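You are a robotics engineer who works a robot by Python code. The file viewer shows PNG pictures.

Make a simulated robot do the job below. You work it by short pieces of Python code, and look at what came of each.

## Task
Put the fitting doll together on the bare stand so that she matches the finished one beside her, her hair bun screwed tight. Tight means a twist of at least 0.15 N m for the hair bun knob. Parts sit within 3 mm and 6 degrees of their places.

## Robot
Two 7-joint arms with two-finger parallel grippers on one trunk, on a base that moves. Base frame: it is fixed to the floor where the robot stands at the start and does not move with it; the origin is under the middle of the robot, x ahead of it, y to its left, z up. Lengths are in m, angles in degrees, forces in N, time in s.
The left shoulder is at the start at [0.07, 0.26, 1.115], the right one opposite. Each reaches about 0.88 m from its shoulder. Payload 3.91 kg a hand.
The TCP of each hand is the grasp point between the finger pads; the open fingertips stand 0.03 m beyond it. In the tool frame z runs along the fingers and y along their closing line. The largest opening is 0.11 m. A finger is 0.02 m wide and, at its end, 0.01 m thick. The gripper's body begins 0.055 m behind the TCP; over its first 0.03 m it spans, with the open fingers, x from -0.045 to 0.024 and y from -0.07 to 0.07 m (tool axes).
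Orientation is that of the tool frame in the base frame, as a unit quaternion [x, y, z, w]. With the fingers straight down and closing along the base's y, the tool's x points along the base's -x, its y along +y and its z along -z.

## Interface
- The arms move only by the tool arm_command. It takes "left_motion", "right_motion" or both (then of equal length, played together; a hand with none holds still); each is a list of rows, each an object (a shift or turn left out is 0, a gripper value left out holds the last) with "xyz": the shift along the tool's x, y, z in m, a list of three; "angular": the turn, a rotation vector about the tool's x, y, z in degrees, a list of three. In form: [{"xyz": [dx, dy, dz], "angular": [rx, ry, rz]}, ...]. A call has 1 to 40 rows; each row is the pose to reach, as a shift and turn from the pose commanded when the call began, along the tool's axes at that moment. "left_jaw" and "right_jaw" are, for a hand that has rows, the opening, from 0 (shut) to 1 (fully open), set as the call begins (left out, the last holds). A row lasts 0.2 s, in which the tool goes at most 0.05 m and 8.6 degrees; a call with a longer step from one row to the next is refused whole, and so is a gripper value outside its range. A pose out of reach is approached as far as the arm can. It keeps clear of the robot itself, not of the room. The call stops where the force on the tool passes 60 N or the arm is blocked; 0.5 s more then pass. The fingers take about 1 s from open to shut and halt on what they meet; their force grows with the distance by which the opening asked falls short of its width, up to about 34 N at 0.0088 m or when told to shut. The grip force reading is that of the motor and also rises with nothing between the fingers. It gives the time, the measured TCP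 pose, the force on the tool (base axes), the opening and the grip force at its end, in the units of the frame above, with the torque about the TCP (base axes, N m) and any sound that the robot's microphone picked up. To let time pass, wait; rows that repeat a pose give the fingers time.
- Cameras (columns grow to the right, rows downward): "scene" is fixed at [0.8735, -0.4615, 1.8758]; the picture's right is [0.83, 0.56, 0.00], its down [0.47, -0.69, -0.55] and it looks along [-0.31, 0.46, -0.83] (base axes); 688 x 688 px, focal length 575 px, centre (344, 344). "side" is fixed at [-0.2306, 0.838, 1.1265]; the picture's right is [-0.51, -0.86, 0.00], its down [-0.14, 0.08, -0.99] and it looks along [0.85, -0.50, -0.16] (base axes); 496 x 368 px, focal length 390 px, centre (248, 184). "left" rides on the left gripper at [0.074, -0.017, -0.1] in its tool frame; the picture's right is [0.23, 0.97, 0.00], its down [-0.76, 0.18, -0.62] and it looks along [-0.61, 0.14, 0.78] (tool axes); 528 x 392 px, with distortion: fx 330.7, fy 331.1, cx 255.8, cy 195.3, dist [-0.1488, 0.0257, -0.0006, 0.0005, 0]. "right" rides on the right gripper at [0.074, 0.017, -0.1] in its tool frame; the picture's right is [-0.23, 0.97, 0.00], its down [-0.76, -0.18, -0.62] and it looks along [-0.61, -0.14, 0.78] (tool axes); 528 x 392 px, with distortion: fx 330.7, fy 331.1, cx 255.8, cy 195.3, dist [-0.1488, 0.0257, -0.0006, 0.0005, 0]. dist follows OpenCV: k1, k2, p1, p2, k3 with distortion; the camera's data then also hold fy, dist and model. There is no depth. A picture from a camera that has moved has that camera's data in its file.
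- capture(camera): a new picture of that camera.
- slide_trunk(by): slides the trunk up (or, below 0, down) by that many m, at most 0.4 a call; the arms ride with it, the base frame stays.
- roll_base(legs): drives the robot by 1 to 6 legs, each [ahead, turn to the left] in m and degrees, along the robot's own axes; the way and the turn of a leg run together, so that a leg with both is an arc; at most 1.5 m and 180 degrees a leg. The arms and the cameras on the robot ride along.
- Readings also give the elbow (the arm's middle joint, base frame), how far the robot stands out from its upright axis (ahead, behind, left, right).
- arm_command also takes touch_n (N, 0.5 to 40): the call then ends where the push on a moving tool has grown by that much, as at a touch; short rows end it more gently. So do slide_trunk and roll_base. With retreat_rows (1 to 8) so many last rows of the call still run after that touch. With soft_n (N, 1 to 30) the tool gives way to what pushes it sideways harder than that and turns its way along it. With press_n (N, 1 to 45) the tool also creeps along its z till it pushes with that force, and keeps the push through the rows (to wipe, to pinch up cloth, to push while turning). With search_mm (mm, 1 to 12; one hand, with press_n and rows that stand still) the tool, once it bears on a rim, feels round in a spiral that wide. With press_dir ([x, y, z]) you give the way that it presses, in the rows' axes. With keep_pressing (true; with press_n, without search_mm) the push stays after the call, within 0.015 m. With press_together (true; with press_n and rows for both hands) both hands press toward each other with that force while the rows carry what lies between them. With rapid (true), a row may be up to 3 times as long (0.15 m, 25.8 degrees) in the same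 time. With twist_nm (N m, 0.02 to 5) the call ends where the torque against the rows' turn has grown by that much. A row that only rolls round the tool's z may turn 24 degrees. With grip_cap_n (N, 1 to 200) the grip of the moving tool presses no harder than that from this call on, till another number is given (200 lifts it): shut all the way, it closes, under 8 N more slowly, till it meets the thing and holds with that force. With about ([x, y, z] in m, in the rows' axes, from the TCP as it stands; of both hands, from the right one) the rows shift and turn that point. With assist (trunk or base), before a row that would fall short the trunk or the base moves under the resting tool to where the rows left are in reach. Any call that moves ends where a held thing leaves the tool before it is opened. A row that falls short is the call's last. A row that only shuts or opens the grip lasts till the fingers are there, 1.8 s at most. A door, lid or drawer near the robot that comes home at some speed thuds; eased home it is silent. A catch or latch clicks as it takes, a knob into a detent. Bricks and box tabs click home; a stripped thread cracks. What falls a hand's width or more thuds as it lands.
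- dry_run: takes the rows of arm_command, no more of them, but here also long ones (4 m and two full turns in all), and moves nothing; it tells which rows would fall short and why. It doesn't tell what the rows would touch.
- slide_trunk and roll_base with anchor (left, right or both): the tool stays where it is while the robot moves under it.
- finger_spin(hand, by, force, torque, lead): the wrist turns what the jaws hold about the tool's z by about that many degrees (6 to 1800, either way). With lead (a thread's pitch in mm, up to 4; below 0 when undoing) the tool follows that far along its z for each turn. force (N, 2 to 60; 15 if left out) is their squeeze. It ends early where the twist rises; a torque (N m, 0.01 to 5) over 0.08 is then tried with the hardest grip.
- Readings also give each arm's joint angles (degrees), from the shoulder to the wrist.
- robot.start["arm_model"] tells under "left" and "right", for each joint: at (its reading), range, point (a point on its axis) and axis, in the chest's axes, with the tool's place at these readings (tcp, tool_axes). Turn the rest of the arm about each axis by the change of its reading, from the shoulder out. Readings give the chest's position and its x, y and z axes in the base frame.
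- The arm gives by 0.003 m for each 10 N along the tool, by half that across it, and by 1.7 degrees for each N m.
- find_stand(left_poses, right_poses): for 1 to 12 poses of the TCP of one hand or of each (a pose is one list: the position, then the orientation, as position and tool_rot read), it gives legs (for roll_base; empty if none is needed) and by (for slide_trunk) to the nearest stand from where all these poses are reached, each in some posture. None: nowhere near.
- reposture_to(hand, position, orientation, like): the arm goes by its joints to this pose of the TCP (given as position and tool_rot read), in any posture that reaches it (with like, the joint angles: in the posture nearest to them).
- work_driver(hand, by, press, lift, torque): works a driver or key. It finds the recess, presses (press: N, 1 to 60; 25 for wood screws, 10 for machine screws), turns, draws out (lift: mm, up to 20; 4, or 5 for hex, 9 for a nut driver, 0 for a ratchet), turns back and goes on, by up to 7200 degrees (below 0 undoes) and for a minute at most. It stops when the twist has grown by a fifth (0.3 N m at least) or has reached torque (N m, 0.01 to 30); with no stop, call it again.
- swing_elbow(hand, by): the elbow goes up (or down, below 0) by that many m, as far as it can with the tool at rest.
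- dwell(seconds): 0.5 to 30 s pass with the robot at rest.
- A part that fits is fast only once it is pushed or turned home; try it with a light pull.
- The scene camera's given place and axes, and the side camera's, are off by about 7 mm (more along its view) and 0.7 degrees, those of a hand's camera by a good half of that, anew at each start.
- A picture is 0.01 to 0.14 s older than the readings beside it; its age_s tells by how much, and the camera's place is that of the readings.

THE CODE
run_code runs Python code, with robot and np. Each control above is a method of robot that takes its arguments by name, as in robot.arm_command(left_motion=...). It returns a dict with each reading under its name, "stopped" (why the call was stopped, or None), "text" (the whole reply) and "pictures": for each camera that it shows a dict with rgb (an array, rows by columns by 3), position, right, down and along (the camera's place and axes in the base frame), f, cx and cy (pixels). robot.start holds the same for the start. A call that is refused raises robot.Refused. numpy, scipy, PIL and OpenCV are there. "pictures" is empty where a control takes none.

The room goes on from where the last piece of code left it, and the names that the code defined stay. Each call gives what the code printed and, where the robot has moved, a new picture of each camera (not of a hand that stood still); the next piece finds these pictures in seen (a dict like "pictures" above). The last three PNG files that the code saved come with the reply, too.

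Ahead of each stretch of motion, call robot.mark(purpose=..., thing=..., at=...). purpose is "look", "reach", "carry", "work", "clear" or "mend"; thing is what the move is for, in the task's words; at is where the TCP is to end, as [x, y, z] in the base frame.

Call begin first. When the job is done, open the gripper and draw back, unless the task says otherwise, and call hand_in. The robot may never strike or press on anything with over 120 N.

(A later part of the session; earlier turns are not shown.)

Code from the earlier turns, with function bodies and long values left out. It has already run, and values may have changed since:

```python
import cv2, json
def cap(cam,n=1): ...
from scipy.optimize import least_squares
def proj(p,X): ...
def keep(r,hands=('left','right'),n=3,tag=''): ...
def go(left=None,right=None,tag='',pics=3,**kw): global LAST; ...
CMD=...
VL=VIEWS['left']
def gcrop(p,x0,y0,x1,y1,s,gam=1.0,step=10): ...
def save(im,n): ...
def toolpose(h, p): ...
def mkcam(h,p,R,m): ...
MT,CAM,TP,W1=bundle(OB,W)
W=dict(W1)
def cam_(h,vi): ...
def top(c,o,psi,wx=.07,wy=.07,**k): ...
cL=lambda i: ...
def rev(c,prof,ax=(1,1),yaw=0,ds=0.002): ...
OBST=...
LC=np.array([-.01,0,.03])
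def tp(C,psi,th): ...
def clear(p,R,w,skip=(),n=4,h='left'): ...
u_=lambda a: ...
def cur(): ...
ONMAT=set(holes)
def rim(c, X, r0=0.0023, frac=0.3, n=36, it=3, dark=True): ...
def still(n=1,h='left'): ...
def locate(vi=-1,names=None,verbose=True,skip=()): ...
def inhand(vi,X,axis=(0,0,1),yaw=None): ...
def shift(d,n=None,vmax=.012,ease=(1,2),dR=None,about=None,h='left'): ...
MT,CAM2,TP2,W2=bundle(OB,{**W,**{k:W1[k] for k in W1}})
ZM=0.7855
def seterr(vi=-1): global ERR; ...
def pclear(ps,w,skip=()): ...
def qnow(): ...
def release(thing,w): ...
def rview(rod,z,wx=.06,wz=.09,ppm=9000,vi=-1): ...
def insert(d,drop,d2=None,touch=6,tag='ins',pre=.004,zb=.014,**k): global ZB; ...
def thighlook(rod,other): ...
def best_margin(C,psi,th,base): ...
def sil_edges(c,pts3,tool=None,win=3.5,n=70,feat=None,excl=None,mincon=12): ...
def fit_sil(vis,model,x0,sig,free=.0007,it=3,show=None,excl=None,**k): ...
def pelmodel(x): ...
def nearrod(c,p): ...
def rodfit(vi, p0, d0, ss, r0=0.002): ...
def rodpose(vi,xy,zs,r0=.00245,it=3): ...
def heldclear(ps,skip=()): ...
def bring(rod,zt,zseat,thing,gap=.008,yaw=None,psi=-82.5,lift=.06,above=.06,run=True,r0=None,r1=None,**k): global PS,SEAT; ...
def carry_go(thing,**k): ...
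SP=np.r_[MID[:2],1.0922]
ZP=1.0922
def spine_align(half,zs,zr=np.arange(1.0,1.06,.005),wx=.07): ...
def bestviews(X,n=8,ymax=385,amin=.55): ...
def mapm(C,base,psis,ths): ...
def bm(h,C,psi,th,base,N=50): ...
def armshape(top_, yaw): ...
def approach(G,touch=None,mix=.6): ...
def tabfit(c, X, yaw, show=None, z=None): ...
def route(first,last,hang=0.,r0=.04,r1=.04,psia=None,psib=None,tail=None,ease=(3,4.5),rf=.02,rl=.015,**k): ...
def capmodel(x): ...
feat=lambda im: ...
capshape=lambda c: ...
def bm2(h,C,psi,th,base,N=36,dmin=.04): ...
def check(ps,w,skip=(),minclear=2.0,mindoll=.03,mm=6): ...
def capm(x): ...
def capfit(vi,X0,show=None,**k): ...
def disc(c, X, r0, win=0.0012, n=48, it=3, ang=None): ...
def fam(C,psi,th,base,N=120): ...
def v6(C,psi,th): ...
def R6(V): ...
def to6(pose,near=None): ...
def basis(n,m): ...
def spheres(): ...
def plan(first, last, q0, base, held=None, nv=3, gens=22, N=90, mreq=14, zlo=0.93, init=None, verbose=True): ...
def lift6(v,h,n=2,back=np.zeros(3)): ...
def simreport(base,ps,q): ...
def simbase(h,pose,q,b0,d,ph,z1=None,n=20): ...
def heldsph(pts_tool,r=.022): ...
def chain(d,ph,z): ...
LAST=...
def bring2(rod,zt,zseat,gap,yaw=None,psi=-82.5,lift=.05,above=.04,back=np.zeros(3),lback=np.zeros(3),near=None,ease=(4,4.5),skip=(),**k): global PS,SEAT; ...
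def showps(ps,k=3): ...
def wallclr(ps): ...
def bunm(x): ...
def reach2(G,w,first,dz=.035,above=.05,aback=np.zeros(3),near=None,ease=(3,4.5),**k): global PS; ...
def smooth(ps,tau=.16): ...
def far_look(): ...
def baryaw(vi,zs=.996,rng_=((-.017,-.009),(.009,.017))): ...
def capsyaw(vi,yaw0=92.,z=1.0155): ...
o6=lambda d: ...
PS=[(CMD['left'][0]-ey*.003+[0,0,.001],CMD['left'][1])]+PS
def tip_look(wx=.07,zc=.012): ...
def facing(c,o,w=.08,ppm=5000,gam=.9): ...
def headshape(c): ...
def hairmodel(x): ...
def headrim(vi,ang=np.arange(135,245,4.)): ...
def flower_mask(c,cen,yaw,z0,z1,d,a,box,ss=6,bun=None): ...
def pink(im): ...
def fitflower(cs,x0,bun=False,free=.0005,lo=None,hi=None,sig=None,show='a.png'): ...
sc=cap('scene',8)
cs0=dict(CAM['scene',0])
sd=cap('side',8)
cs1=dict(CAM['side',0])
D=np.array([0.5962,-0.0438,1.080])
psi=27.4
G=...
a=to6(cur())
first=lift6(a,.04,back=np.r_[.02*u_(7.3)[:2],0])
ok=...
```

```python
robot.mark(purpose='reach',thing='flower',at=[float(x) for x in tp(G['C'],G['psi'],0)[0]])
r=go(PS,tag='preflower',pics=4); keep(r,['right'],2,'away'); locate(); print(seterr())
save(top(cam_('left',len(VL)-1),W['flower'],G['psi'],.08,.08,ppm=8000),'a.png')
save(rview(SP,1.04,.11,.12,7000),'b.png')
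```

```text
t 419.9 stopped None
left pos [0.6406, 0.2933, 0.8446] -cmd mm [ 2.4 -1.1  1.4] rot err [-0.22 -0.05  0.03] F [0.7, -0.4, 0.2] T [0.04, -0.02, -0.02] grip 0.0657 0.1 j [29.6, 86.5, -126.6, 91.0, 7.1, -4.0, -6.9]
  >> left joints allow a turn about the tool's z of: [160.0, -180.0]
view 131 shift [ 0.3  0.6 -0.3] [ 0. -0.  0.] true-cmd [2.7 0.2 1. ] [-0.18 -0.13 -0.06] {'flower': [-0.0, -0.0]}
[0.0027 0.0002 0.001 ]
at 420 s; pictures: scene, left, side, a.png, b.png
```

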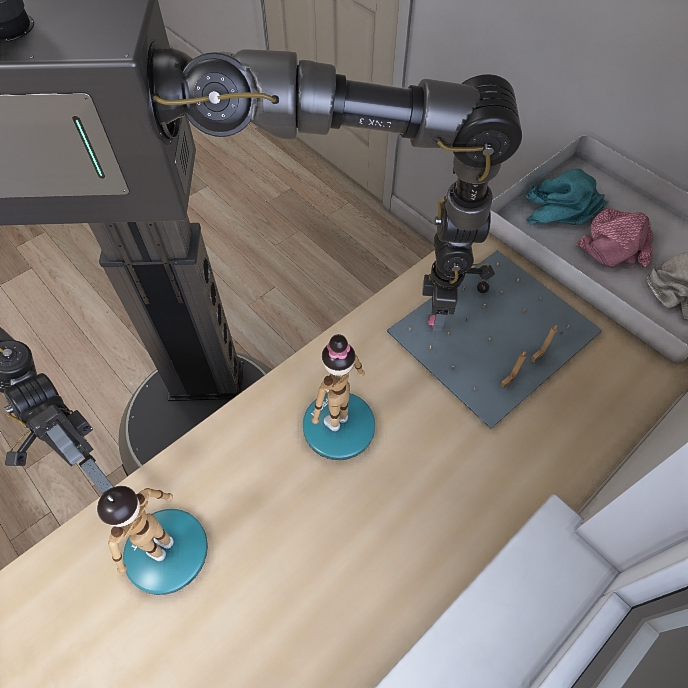

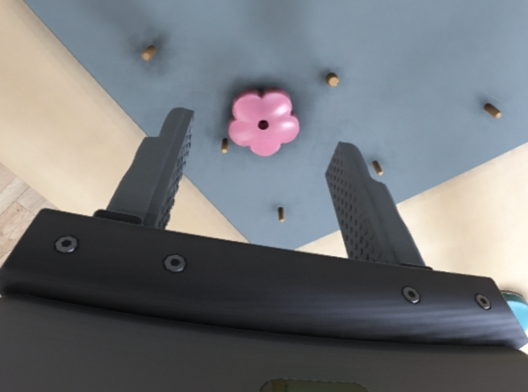

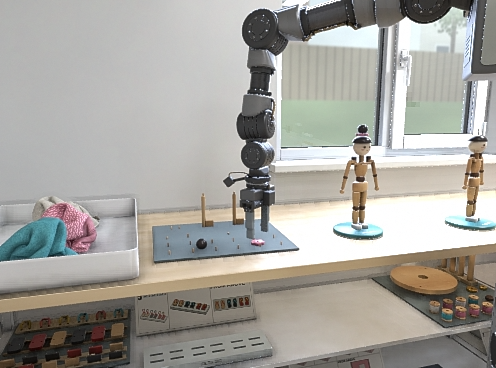

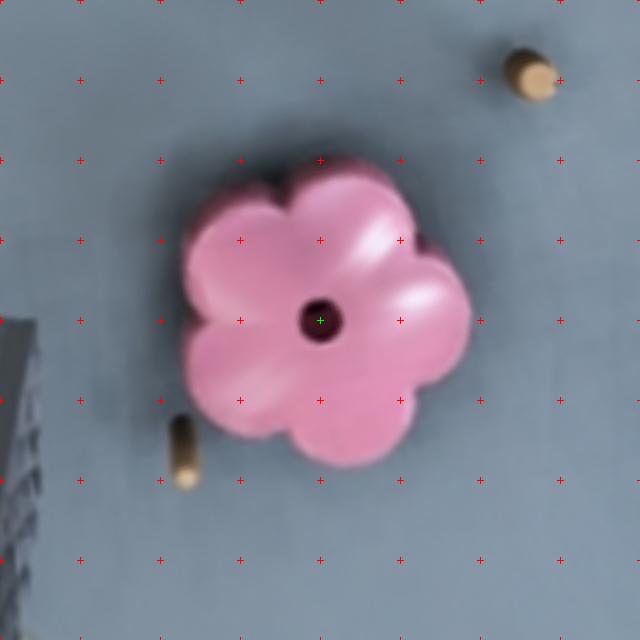

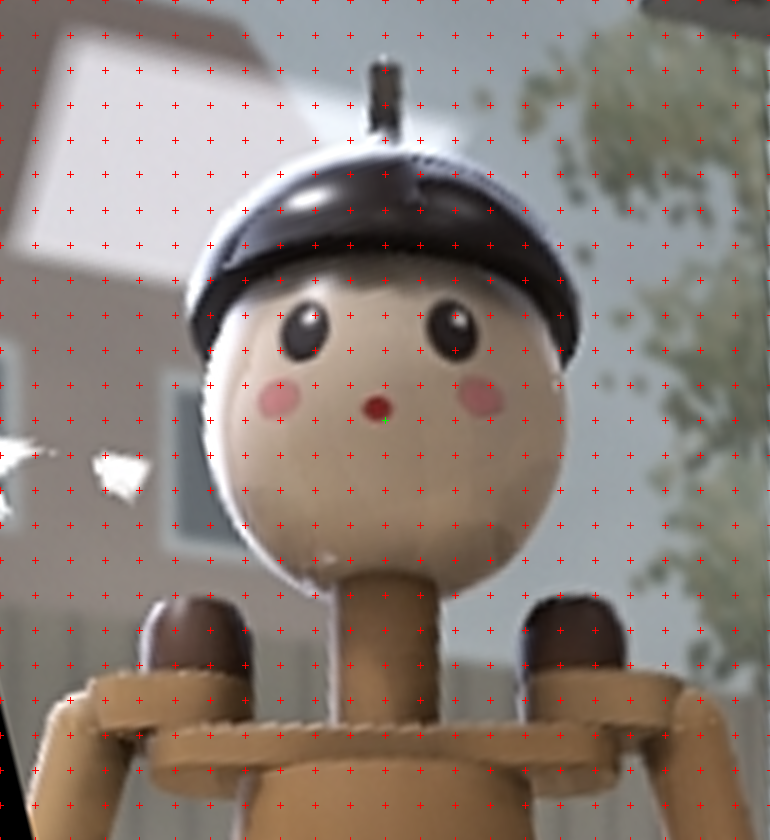

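```python
ok=approach(G,touch=3,mix=.8); vi=len(VL)-1; p,R=TP['left',vi]
print('flower top in tool',(R.T@(W['flower']-p))*1000,'tip z over mat',((p+R@LC)[2]-ZM-.002)*1000)
save(gcrop(VL[vi],160,70,380,230,4,gam=.8),'a.png')
```

```text
5 [((5.6, 2), 'flower'), ((8.8, 2), 'p5'), ((16.8, 5), 'p2'), ((59.3, 2), 'pA_toe')]
t 421.9 stopped None
left pos [0.6411, 0.2925, 0.8187] -cmd mm [ 2.9 -0.9  1.1] rot err [-0.03 -0.36 -0.33] F [0.3, -0.5, -0.6] T [-0.01, 0.01, 0.0] grip 0.0475 0.0 j [26.8, 81.8, -127.0, 86.4, 10.1, -4.1, -4.5]
  >> left joints allow a turn about the tool's z of: [170.0, -180.0]
view 132 shift [ 0.2  0.5 -0.2] [ 0. -0. -0.] true-cmd [2.6 0.7 0.8] [-0.03 -0.37 -0.42] {'flower': [-0.0, -0.0]}
flower top in tool [-0.3751  0.0745 25.0247] tip z over mat 0.8791802627488039
at 422 s; pictures: scene, left, side, a.png
```

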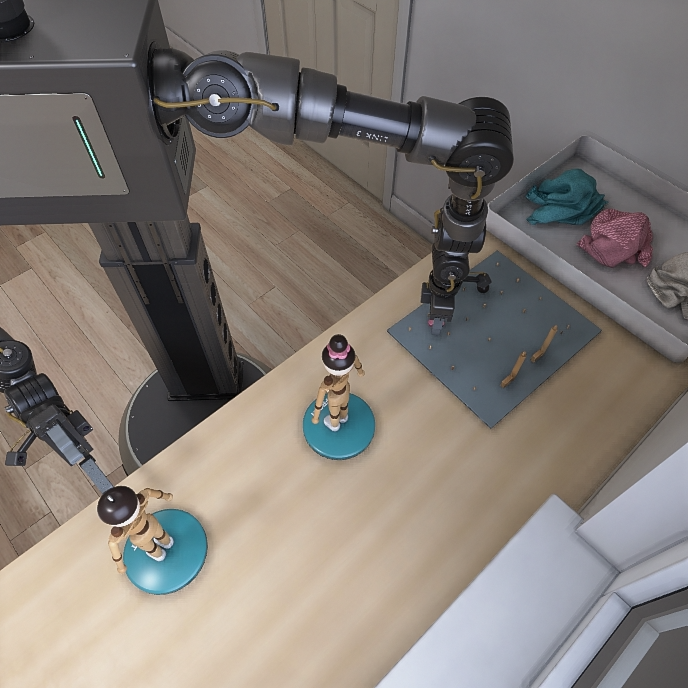

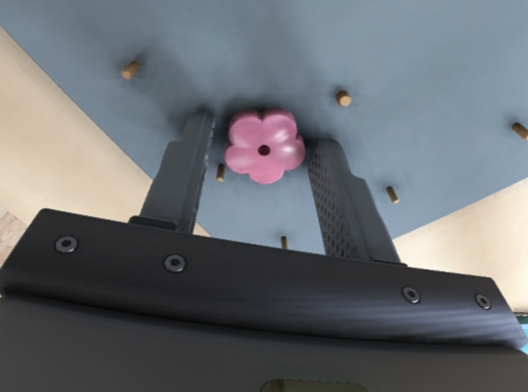

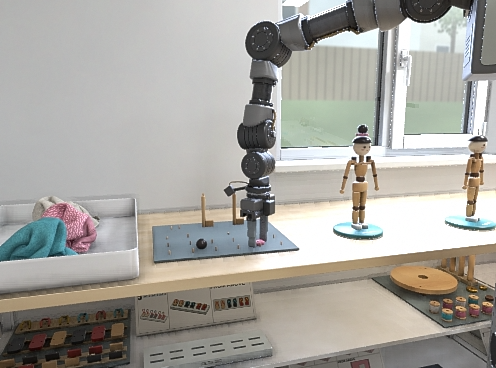

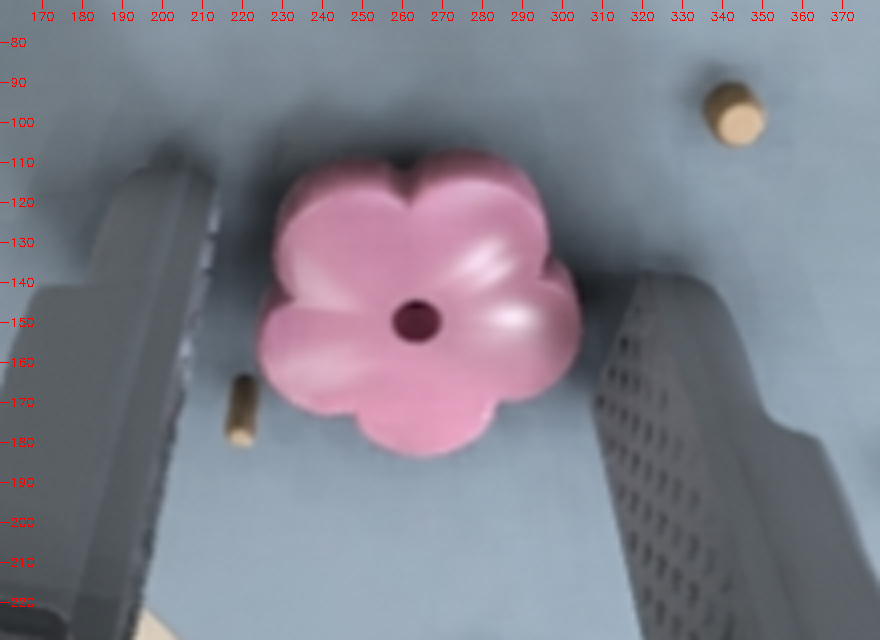

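```python
r=go(still(),tag='gripflower',left_jaw=0,grip_cap_n=12,pics=4)
vi=len(VL)-1; p0,R0=toolpose('left',VL[vi]); pp,Rp=toolpose('left',VL[vi-1]); print((p0-pp)*1000)
TP['left',vi]=(TP['left',vi-1][0]+.5*(p0-pp),TP['left',vi-1][1]); CAM['left',vi]=mkcam('left',*TP['left',vi],MT['left'])
c=cam_('left',vi); X,r_,e_=rim(c,W['flower'],r0=.0027); print('bore moved',(X-W['flower'])*1000,r_,e_)
xf=fitflower([c],np.array([*X[:2],9.4,ZM+.001,.7918,.0097,.0096]),sig=[.001,.001,10,.0005,.0005,.0003,.0003],show='a.png')
H=inhand(vi,X,yaw=xf[2]+288); H['len']=W['flower'][2]-ZM; H['k']='flower'; H['w']=LAST['left_grip_width']; ONMAT.discard('flower'); seterr()
p,R=TP['left',vi]; H['pts']=(OBST.pop('flower')-p)@R; print(H['top'],H['axis'],H['fwd']); H['uv']=proj(c,X)[0]
ok=bring2(SP,ZP,1.075,.007,yaw=277.5,lift=.05,above=.03,init=[[.67,.22,.90,25,0,-15],[.73,-.03,.90,18,-18,-45],[.64,-.28,1.0,10,-28,-14]]); print(ok); showps(PS,3); print(wallclr(PS)); print(PS[-1][0])
```

```text
t 423.2 stopped None
left pos [0.6416, 0.2928, 0.8188] -cmd mm [ 3.4 -0.6  1.2] rot err [-0.03 -0.36 -0.33] F [-0.6, -0.2, 0.8] T [-0.04, 0.01, -0.01] grip 0.0354 9.6 j [26.8, 81.8, -127.0, 86.3, 10.0, -4.0, -4.5]
  >> left joints allow a turn about the tool's z of: [170.0, -180.0]
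[-0.6287  0.6721 -0.5726]
bore moved [-0.332   0.0399  0.    ] 0.0027421241301124415 0.028914242970579963
[0.64   0.2938 9.265  0.7866 0.7917 0.0098 0.0096] offs [ 0.1 -0.1] cost 1055.3
[-0.0005  0.0003  0.0247] [ 0.0054  0.0034 -1.    ] [0.005  1.     0.0035]
seat [(4.8, 'S_hair', 5), (15.0, 'spine', 5), (15.4, 'S_pelvis', 5), (22.5, 'S_head', 2)] [(6.9, 'S_hair', 5), (19.0, 'spine', 5)]
vias [[0.66, 0.18, 0.89, 36.78, -2.64, -19.58], [0.73, -0.01, 0.89, 35.32, -30.18, -49.69], [0.67, -0.25, 0.98, 18.81, -31.38, -5.7]] cost 1.27 pen 0.0
30 rows, margins [20, 21, 22, 25, 27, 29, 31, 32, 33, 35, 34, 32, 29, 28, 27, 27, 27, 28, 29, 26, 24, 21, 18, 16, 15, 15, 16, 16, 17, 17] doll 0.119 err 0.0 end [ 101.    9. -115.   91.  -67.   11.   53.]
held [(1.6, 'p5'), (15.0, 'spine'), (16.2, 'S_pelvis'), (23.8, 'p2'), (24.6, 'S_hair'), (44.2, 'S_head')]
27 rows; margin 14.0 err 0.0 doll: arm 0.119 hand 67.9 end [ 104.    9. -113.   92.  -69.   13.   54.] [((6.6, 2), 'p5'), ((17.7, 5), 'spine'), ((17.9, 5), 'p2'), ((18.7, 5), 'S_pelvis')] every row is in reach
True
[[0.629, 0.289, 0.796, 27.4, 0.0], [0.642, 0.242, 0.863, 31.609, 8.858], [0.678, 0.126, 0.89, 36.108, 30.193], [0.709, 0.007, 0.894, 34.417, 47.755], [0.701, -0.111, 0.926, 28.495, 43.792], [0.664, -0.215, 0.974, 21.406, 32.369], [0.602, -0.302, 1.029, 15.483, 21.855], [0.524, -0.375, 1.087, 10.733, 9.466], [0.462, -0.429, 1.121, 7.215, 0.367]] max lean 49.0
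(np.float64(0.105), np.float64(0.125), 'elbow top', np.float64(1.55))
[ 0.4719 -0.4277  1.1318]
at 423 s; pictures: scene, left, side, a.png
```

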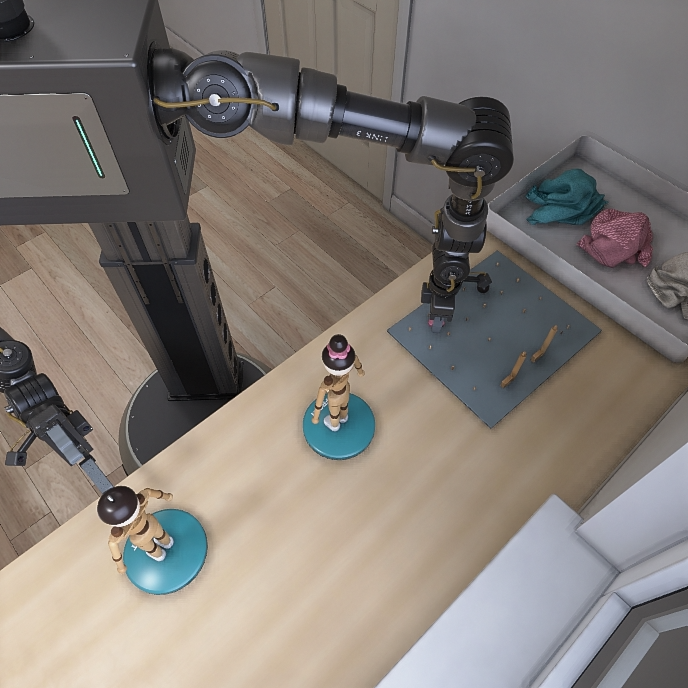

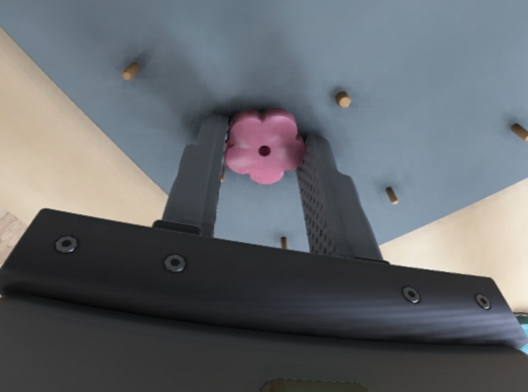

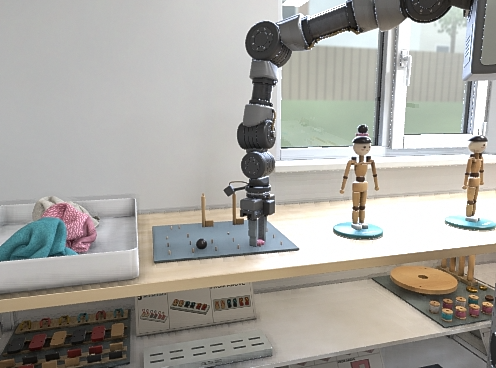

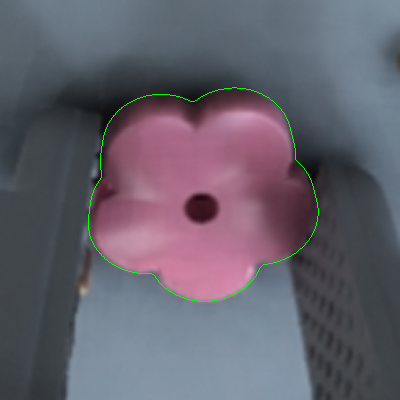

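```python
ok=carry_go('flower'); tip_look(wx=.06,zc=.008)
vi=len(VL)-1; c=cam_('left',vi); p,R=toolpose('left',VL[-1]); Xt=p+R@H['top']; X,r_,e_=rim(c,Xt,r0=.0027); print('bore',(X-Xt)*1000,r_,e_, proj(c,X), H['uv'])
```

```text
t 429.1 stopped None
left pos [0.4709, -0.4289, 1.1336] -cmd mm [-1.  -1.2  1.8] rot err [ 0.06 -0.02 -0.11] F [0.1, 0.4, -0.5] T [-0.01, -0.03, -0.03] grip 0.0354 10.7 j [103.3, 8.9, -112.4, 91.4, -69.6, 12.3, 53.3]
  >> left joints allow a turn about the tool's z of: [240.0, -120.0]
bottom-tip by readings (side, back, up) [-0.4 -0.9  8.4] axis [-0.0021 -0.001   1.    ]
stand (array([-0.  ,  0.22]), np.float64(74.76), 36, np.float64(0.14))
bore [0.028  0.0655 0.    ] 0.0027491766593308537 0.026769566631961894 [[264.0187 150.4924]] [264.1329 150.5871]
at 429 s; pictures: scene, left, side, b.png, a.png
```

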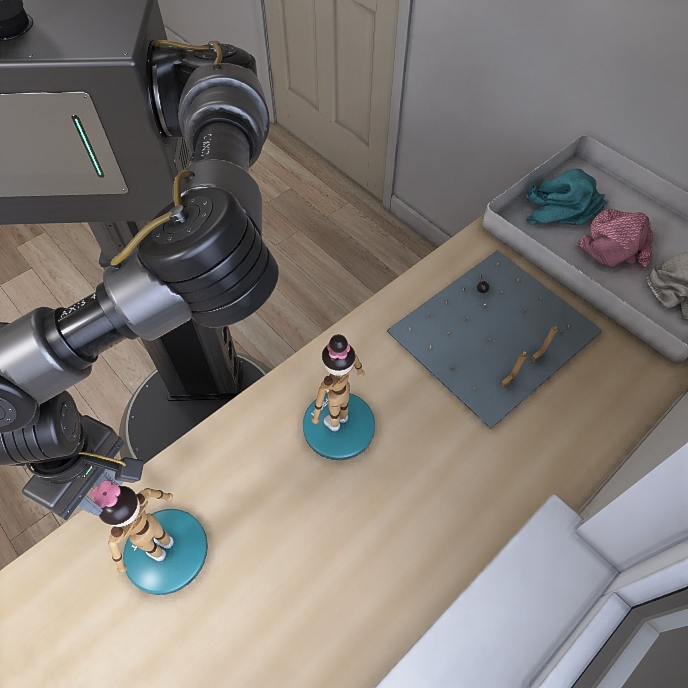

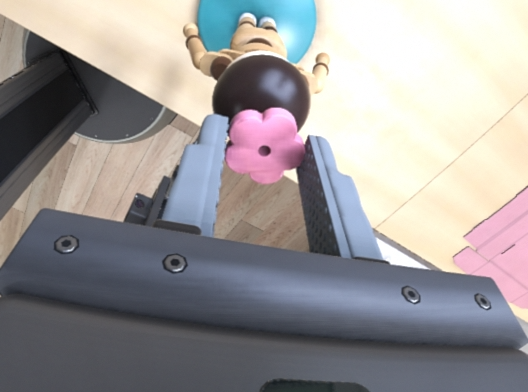

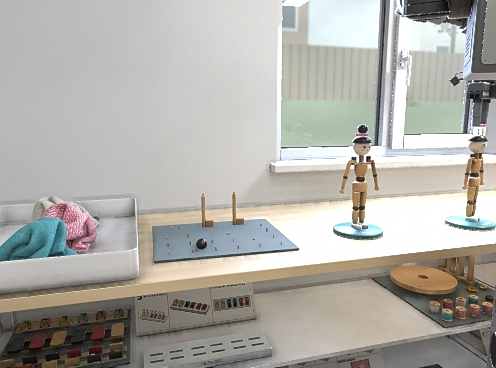

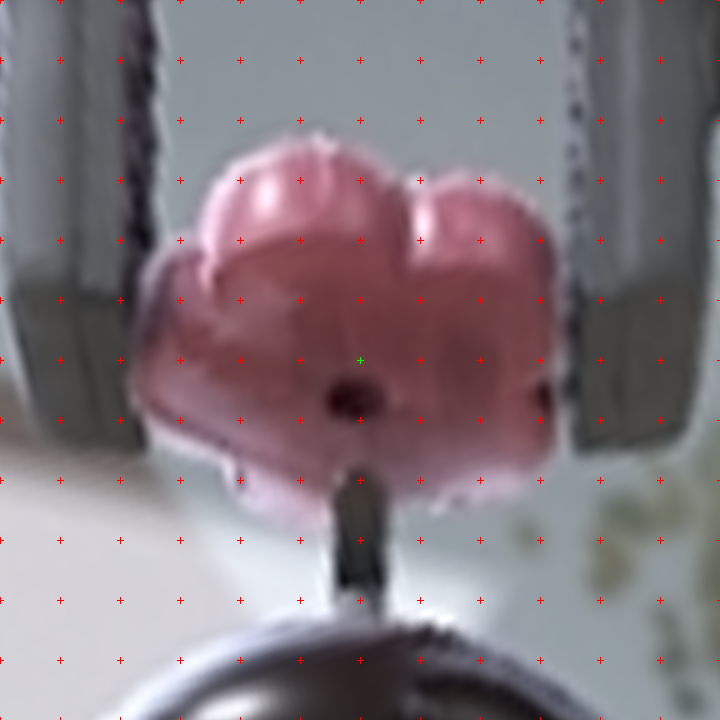

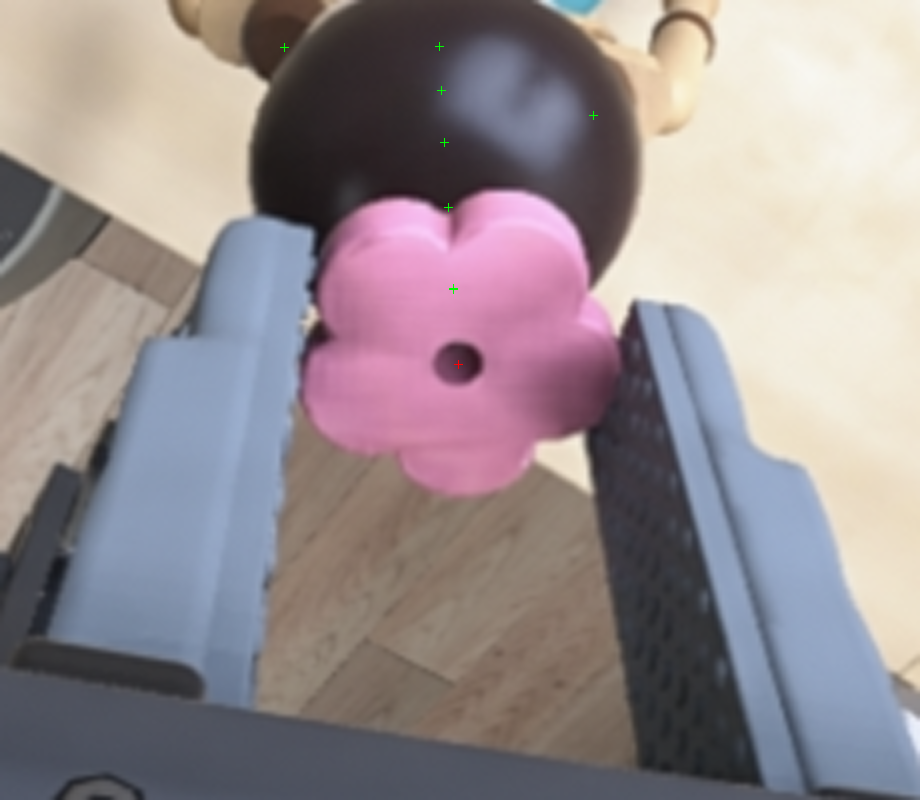

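```python
d=.0003*u_(97.5)-.0004*u_(7.5)+[0,0,-.0046]
r=go(shift(d,n=2),tag='alignFl',pics=3); keep(r,['right'],3,'alignFl'); tip_look(wx=.04,zc=.005)
save(np.hstack([rview(SP,ZP+.005,.03,.04,14000,vi=i) for i in (74,-1)]),'b.png')
```

```text
t 430.0 stopped None
left pos [0.4702, -0.4283, 1.1291] -cmd mm [-1.3 -0.8  1.9] rot err [ 0.06 -0.02 -0.11] F [0.2, 0.3, -0.8] T [0.02, 0.01, 0.01] grip 0.0354 10.3 j [102.8, 8.9, -112.5, 91.4, -69.4, 11.9, 53.4]
  >> left joints allow a turn about the tool's z of: [240.0, -120.0]
bottom-tip by readings (side, back, up) [ 0.2 -1.6  4.1] axis [-0.0004 -0.0007  1.    ]
stand (array([-0.71,  0.2 ]), np.float64(74.71), 36, np.float64(0.12))
at 430 s; pictures: scene, left, side, a.png, b.png
```

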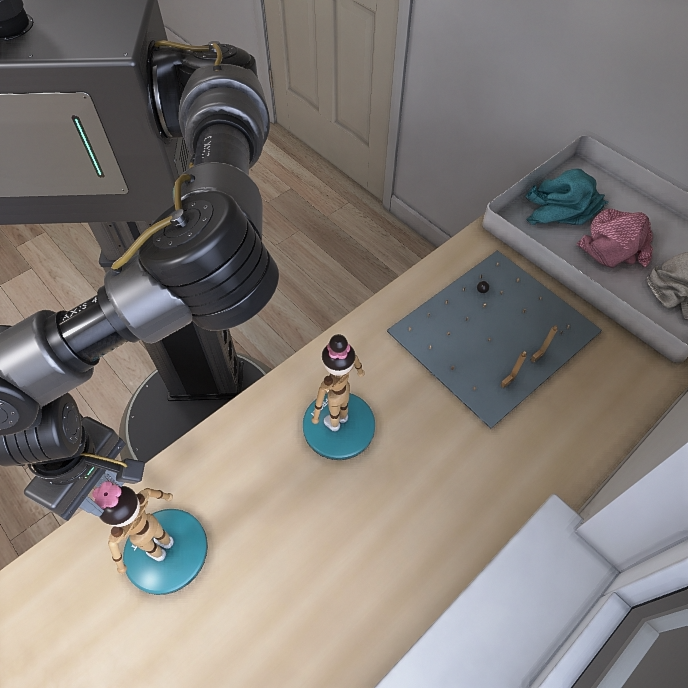

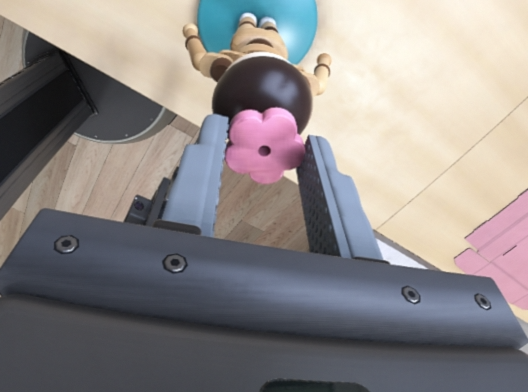

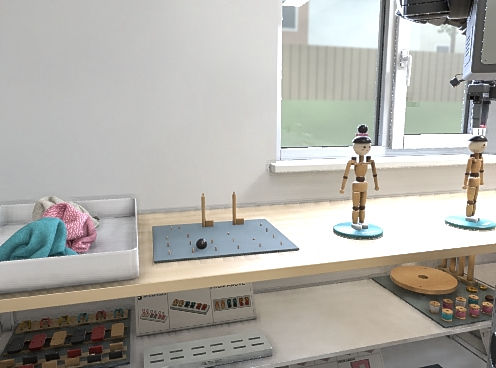

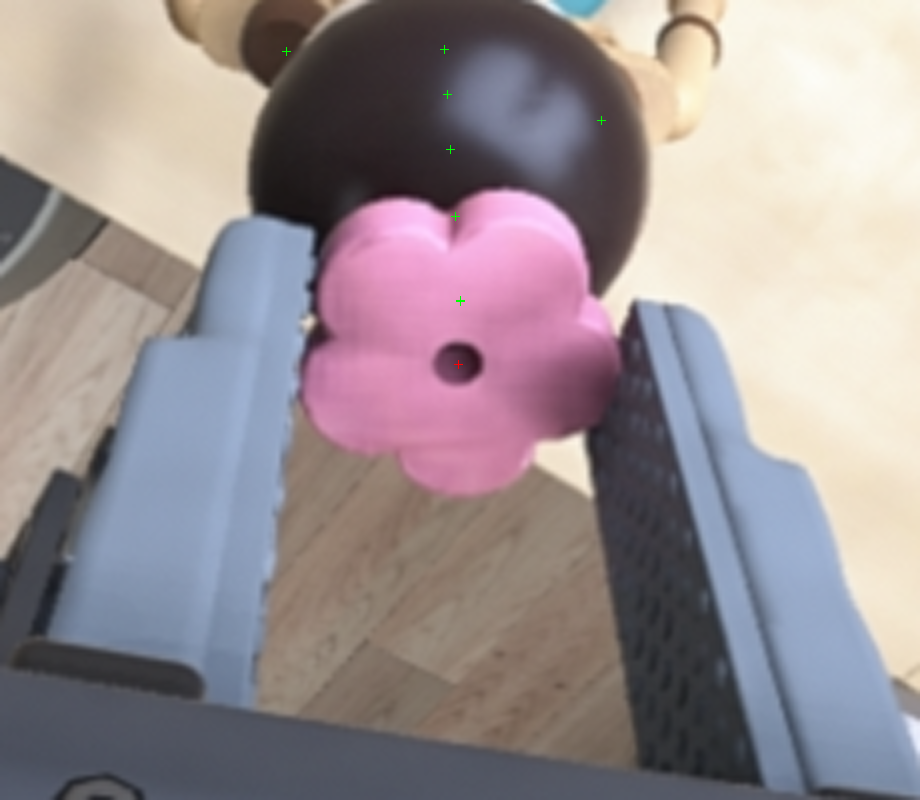

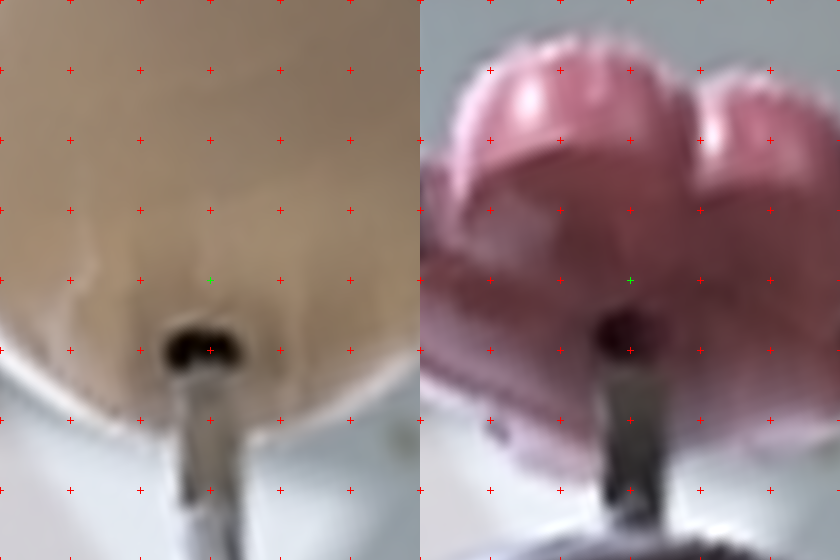

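```python
d=.0002*u_(97.5)+.0002*u_(7.5)
r=insert(d,0.0207,touch=3,tag='ins')
save(rview(SP,1.07,.08,.07,10000),'b.png')
save(gcrop(VL[-1],180,70,350,220,5,gam=.9),'a.png')
```

```text
t 431.9 stopped stopped in row 7 (left hand): the force on the tool changed by as much as was asked; the commanded pose now lies on the row's line, as far along as the tool got
left pos [0.4701, -0.4271, 1.1163] -cmd mm [0. 0. 0.] rot err [-0.05 -0.03 -0.11] F [0.1, -0.3, 0.2] T [-0.01, 0.03, -0.03] grip 0.0354 10.0 j [101.3, 8.8, -112.9, 91.0, -68.8, 10.5, 53.1]
  >> left joints allow a turn about the tool's z of: [240.0, -120.0] | stopped in row 7 (left hand): the force on the tool changed by as much as was asked; the commanded pose now lies on the row's line, as far along as the tool got
top [ 0.4695 -0.4273  1.0912] bottom z 1.0833 axis [-0.0016  0.      1.    ]
yaw 277.38670979347296
at 432 s; pictures: scene, left, side, b.png, a.png
```

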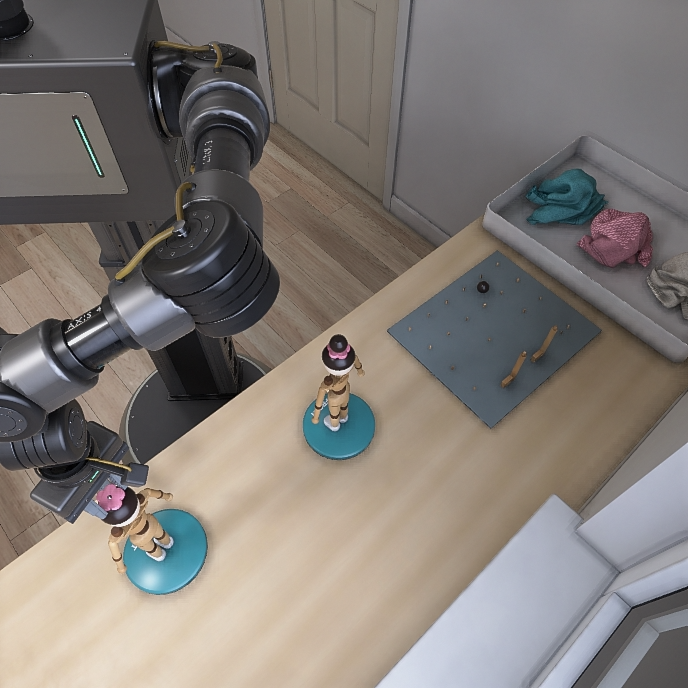

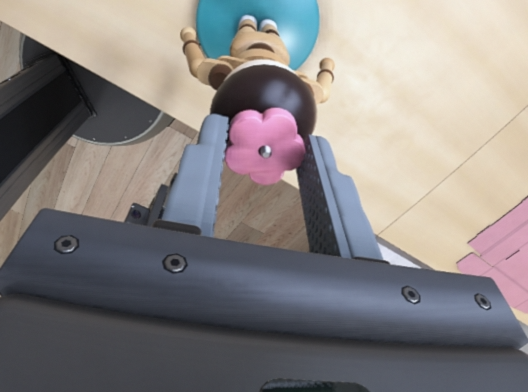

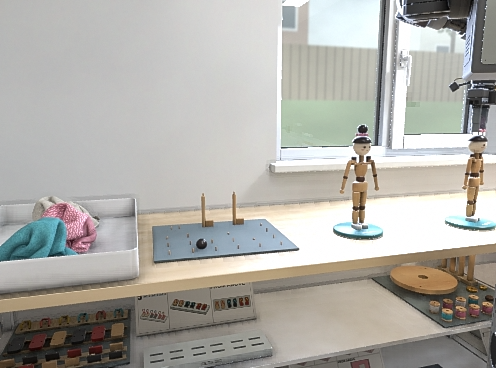

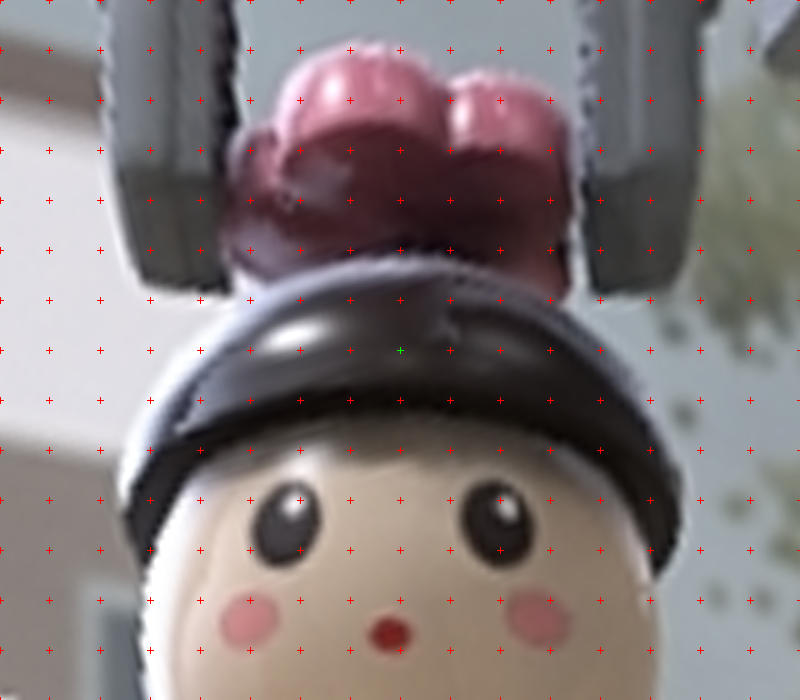

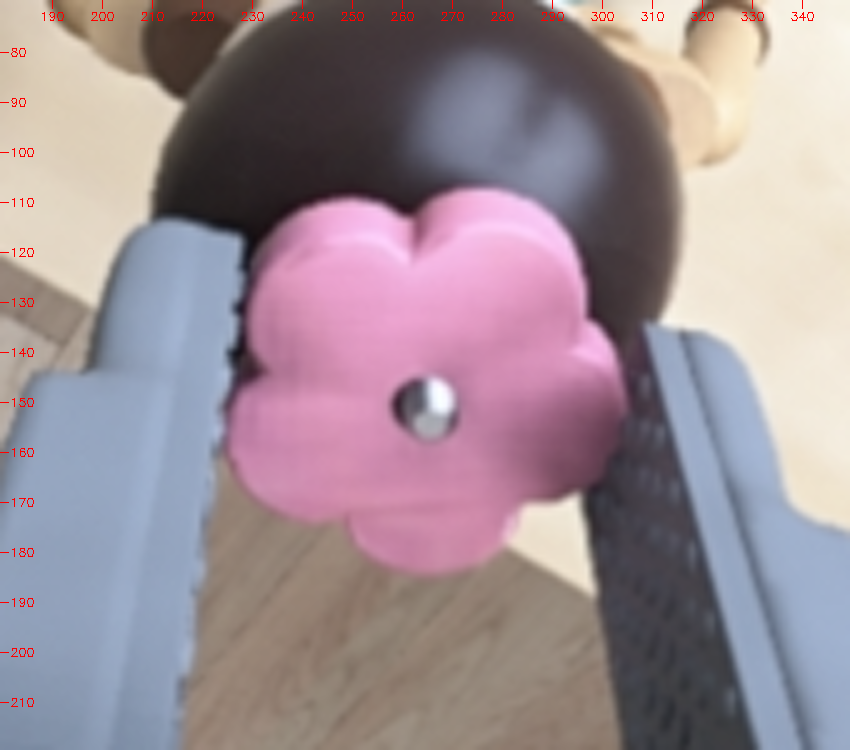

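```python
d=-.0004*u_(97.5)+.0002*u_(7.5); p,R=CMD['left']
ps=[(p+d*min(1,(i+1)/2)-[0,0,z],R) for i,z in enumerate([.001,.003,.005,.0066,.0077])]
r=go(ps,tag='ins2',touch_n=4.5,pics=3); keep(r,['right'],2,'ins2')
pt,Rt=toolpose('left',VL[-1]); X=pt+Rt@H['top']; print('top',X,'bottom z',(X[2]-H['len']).round(4))
save(rview(SP,1.07,.08,.07,10000),'b.png')
save(gcrop(VL[-1],180,70,350,220,5,gam=.9),'a.png')
```

```text
t 433.4 stopped None
left pos [0.4709, -0.426, 1.107] -cmd mm [-1.   1.6 -1.2] rot err [ 0.06 -0.02  0.01] F [-0.1, 0.3, -0.1] T [0.0, 0.01, 0.0] grip 0.0354 10.0 j [100.5, 8.7, -113.3, 90.4, -68.5, 9.9, 52.8]
  >> left joints allow a turn about the tool's z of: [240.0, -120.0]
top [ 0.4703 -0.4272  1.0821] bottom z 1.0742
at 433 s; pictures: scene, left, side, b.png, a.png
```

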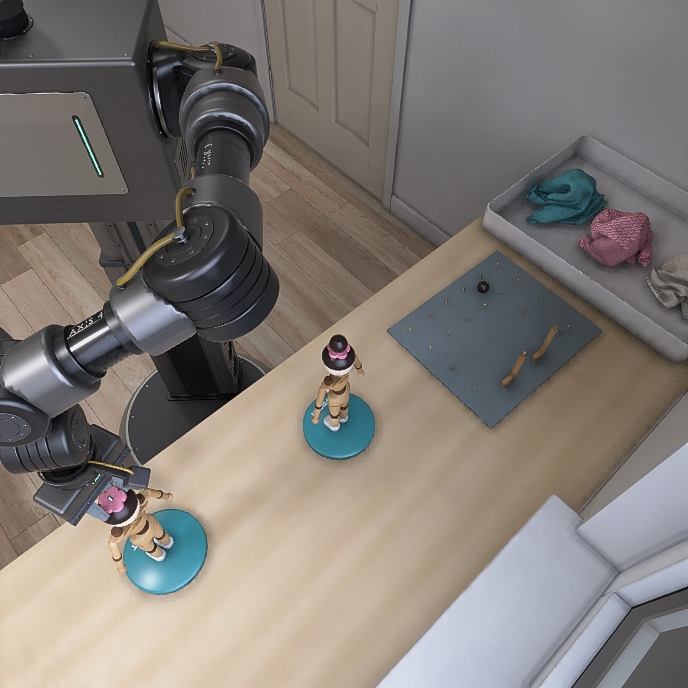

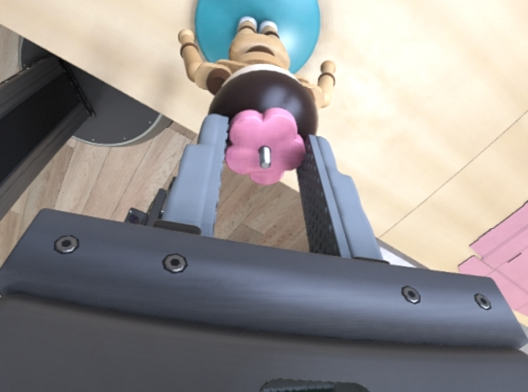

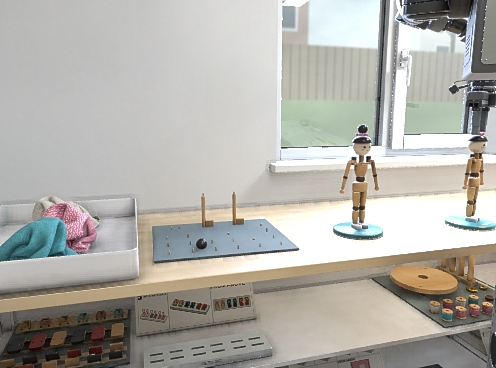

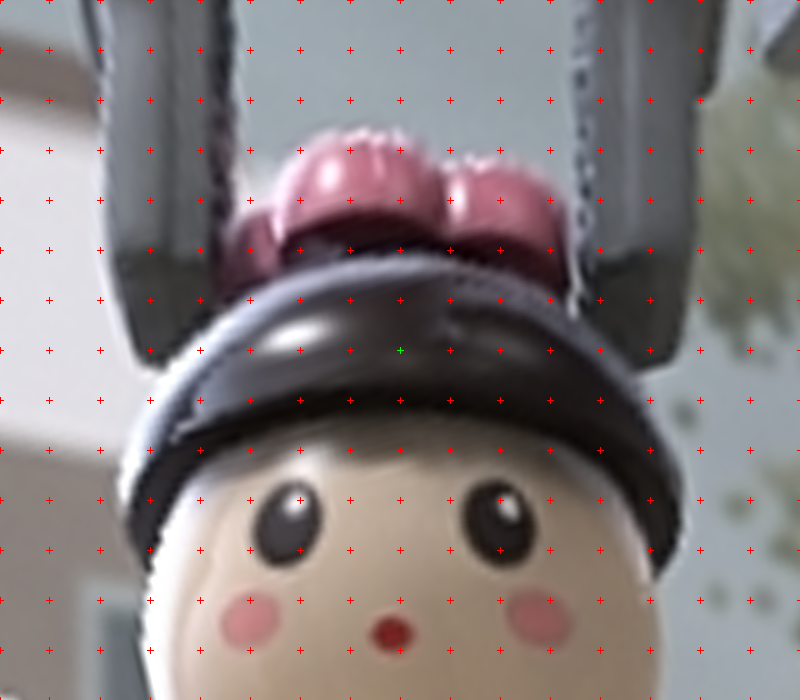

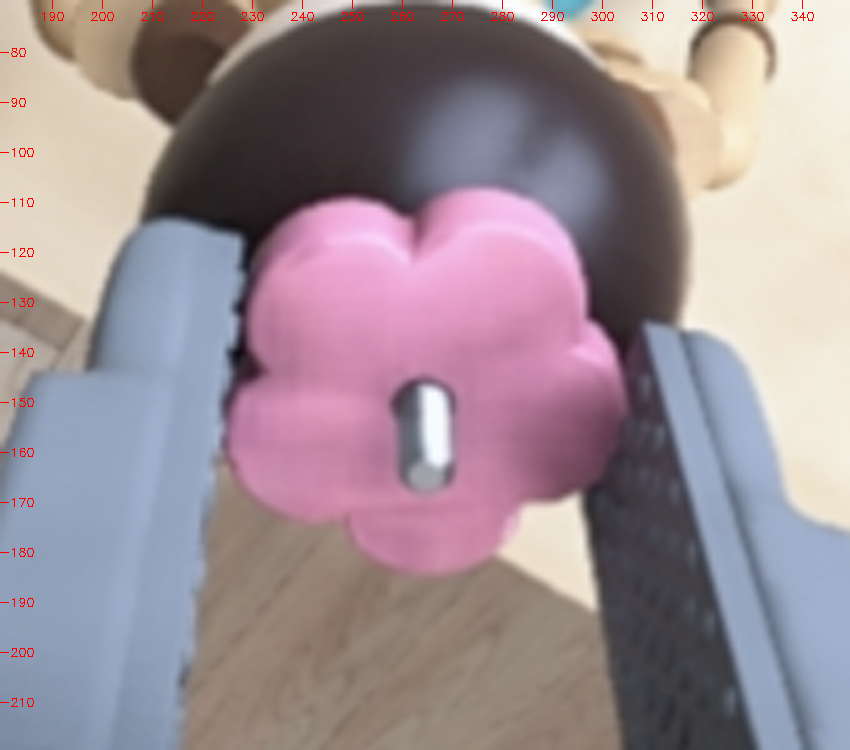

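```python
r=release('flower',.045); keep(r,['right'],2,'flower on')
OBST['S_flower']=rev(np.r_[SP[:2],1.0745],[(0,.019),(.008,.019)]); OBST['spine']=rev(np.r_[SP[:2],1.082],[(0,.0025),(ZP-1.082,.0025)])
save(np.hstack([rview(SP,1.07,.08,.07,7000),cv2.resize(gcrop(VL[-1],180,70,350,220,5,gam=.9),(555,490))]),'b.png')
bv=bestviews(W['bun'],40); print(bv)
sel=bv[:5]+sorted(bv[5:],key=lambda b:b[2])[:5]; print(sel)
ims=[facing(cL(b[1]),W['bun'],.05,ppm=6000,gam=.6) for b in sel]
save(np.vstack([np.hstack(ims[:5]),np.hstack(ims[5:10])]),'a.png')
```

```text
t 433.9 stopped None
left pos [0.4701, -0.4285, 1.1081] -cmd mm [-1.8 -0.9 -0.1] rot err [ 0.06 -0.02 -0.11] F [0.4, -0.1, 1.2] T [0.04, -0.03, 0.01] grip 0.0457 0.1 j [100.5, 8.7, -113.2, 90.7, -68.5, 9.8, 52.9]
  >> left joints allow a turn about the tool's z of: [240.0, -120.0]
[(0.147, 101, 69, 48), (0.148, 100, 70, 46), (0.162, 116, 58, -74), (0.162, 117, 57, -74), (0.162, 118, 57, -74), (0.178, 71, 61, -11), (0.178, 72, 61, -11), (0.181, 6, 73, -65), (0.181, 99, 73, 46), (0.19, 30, 53, 113), (0.191, 29, 53, 113), (0.193, 115, 63, -74), (0.221, 28, 58, 119), (0.229, 70, 67, -20), (0.339, 76, 54, -36), (0.46, 0, 59, -149), (0.612, 1, 67, -149)]
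[(0.147, 101, 69, 48), (0.148, 100, 70, 46), (0.162, 116, 58, -74), (0.162, 117, 57, -74), (0.162, 118, 57, -74), (0.19, 30, 53, 113), (0.191, 29, 53, 113), (0.339, 76, 54, -36), (0.221, 28, 58, 119), (0.46, 0, 59, -149)]
at 434 s; pictures: scene, left, side, b.png, a.png
```

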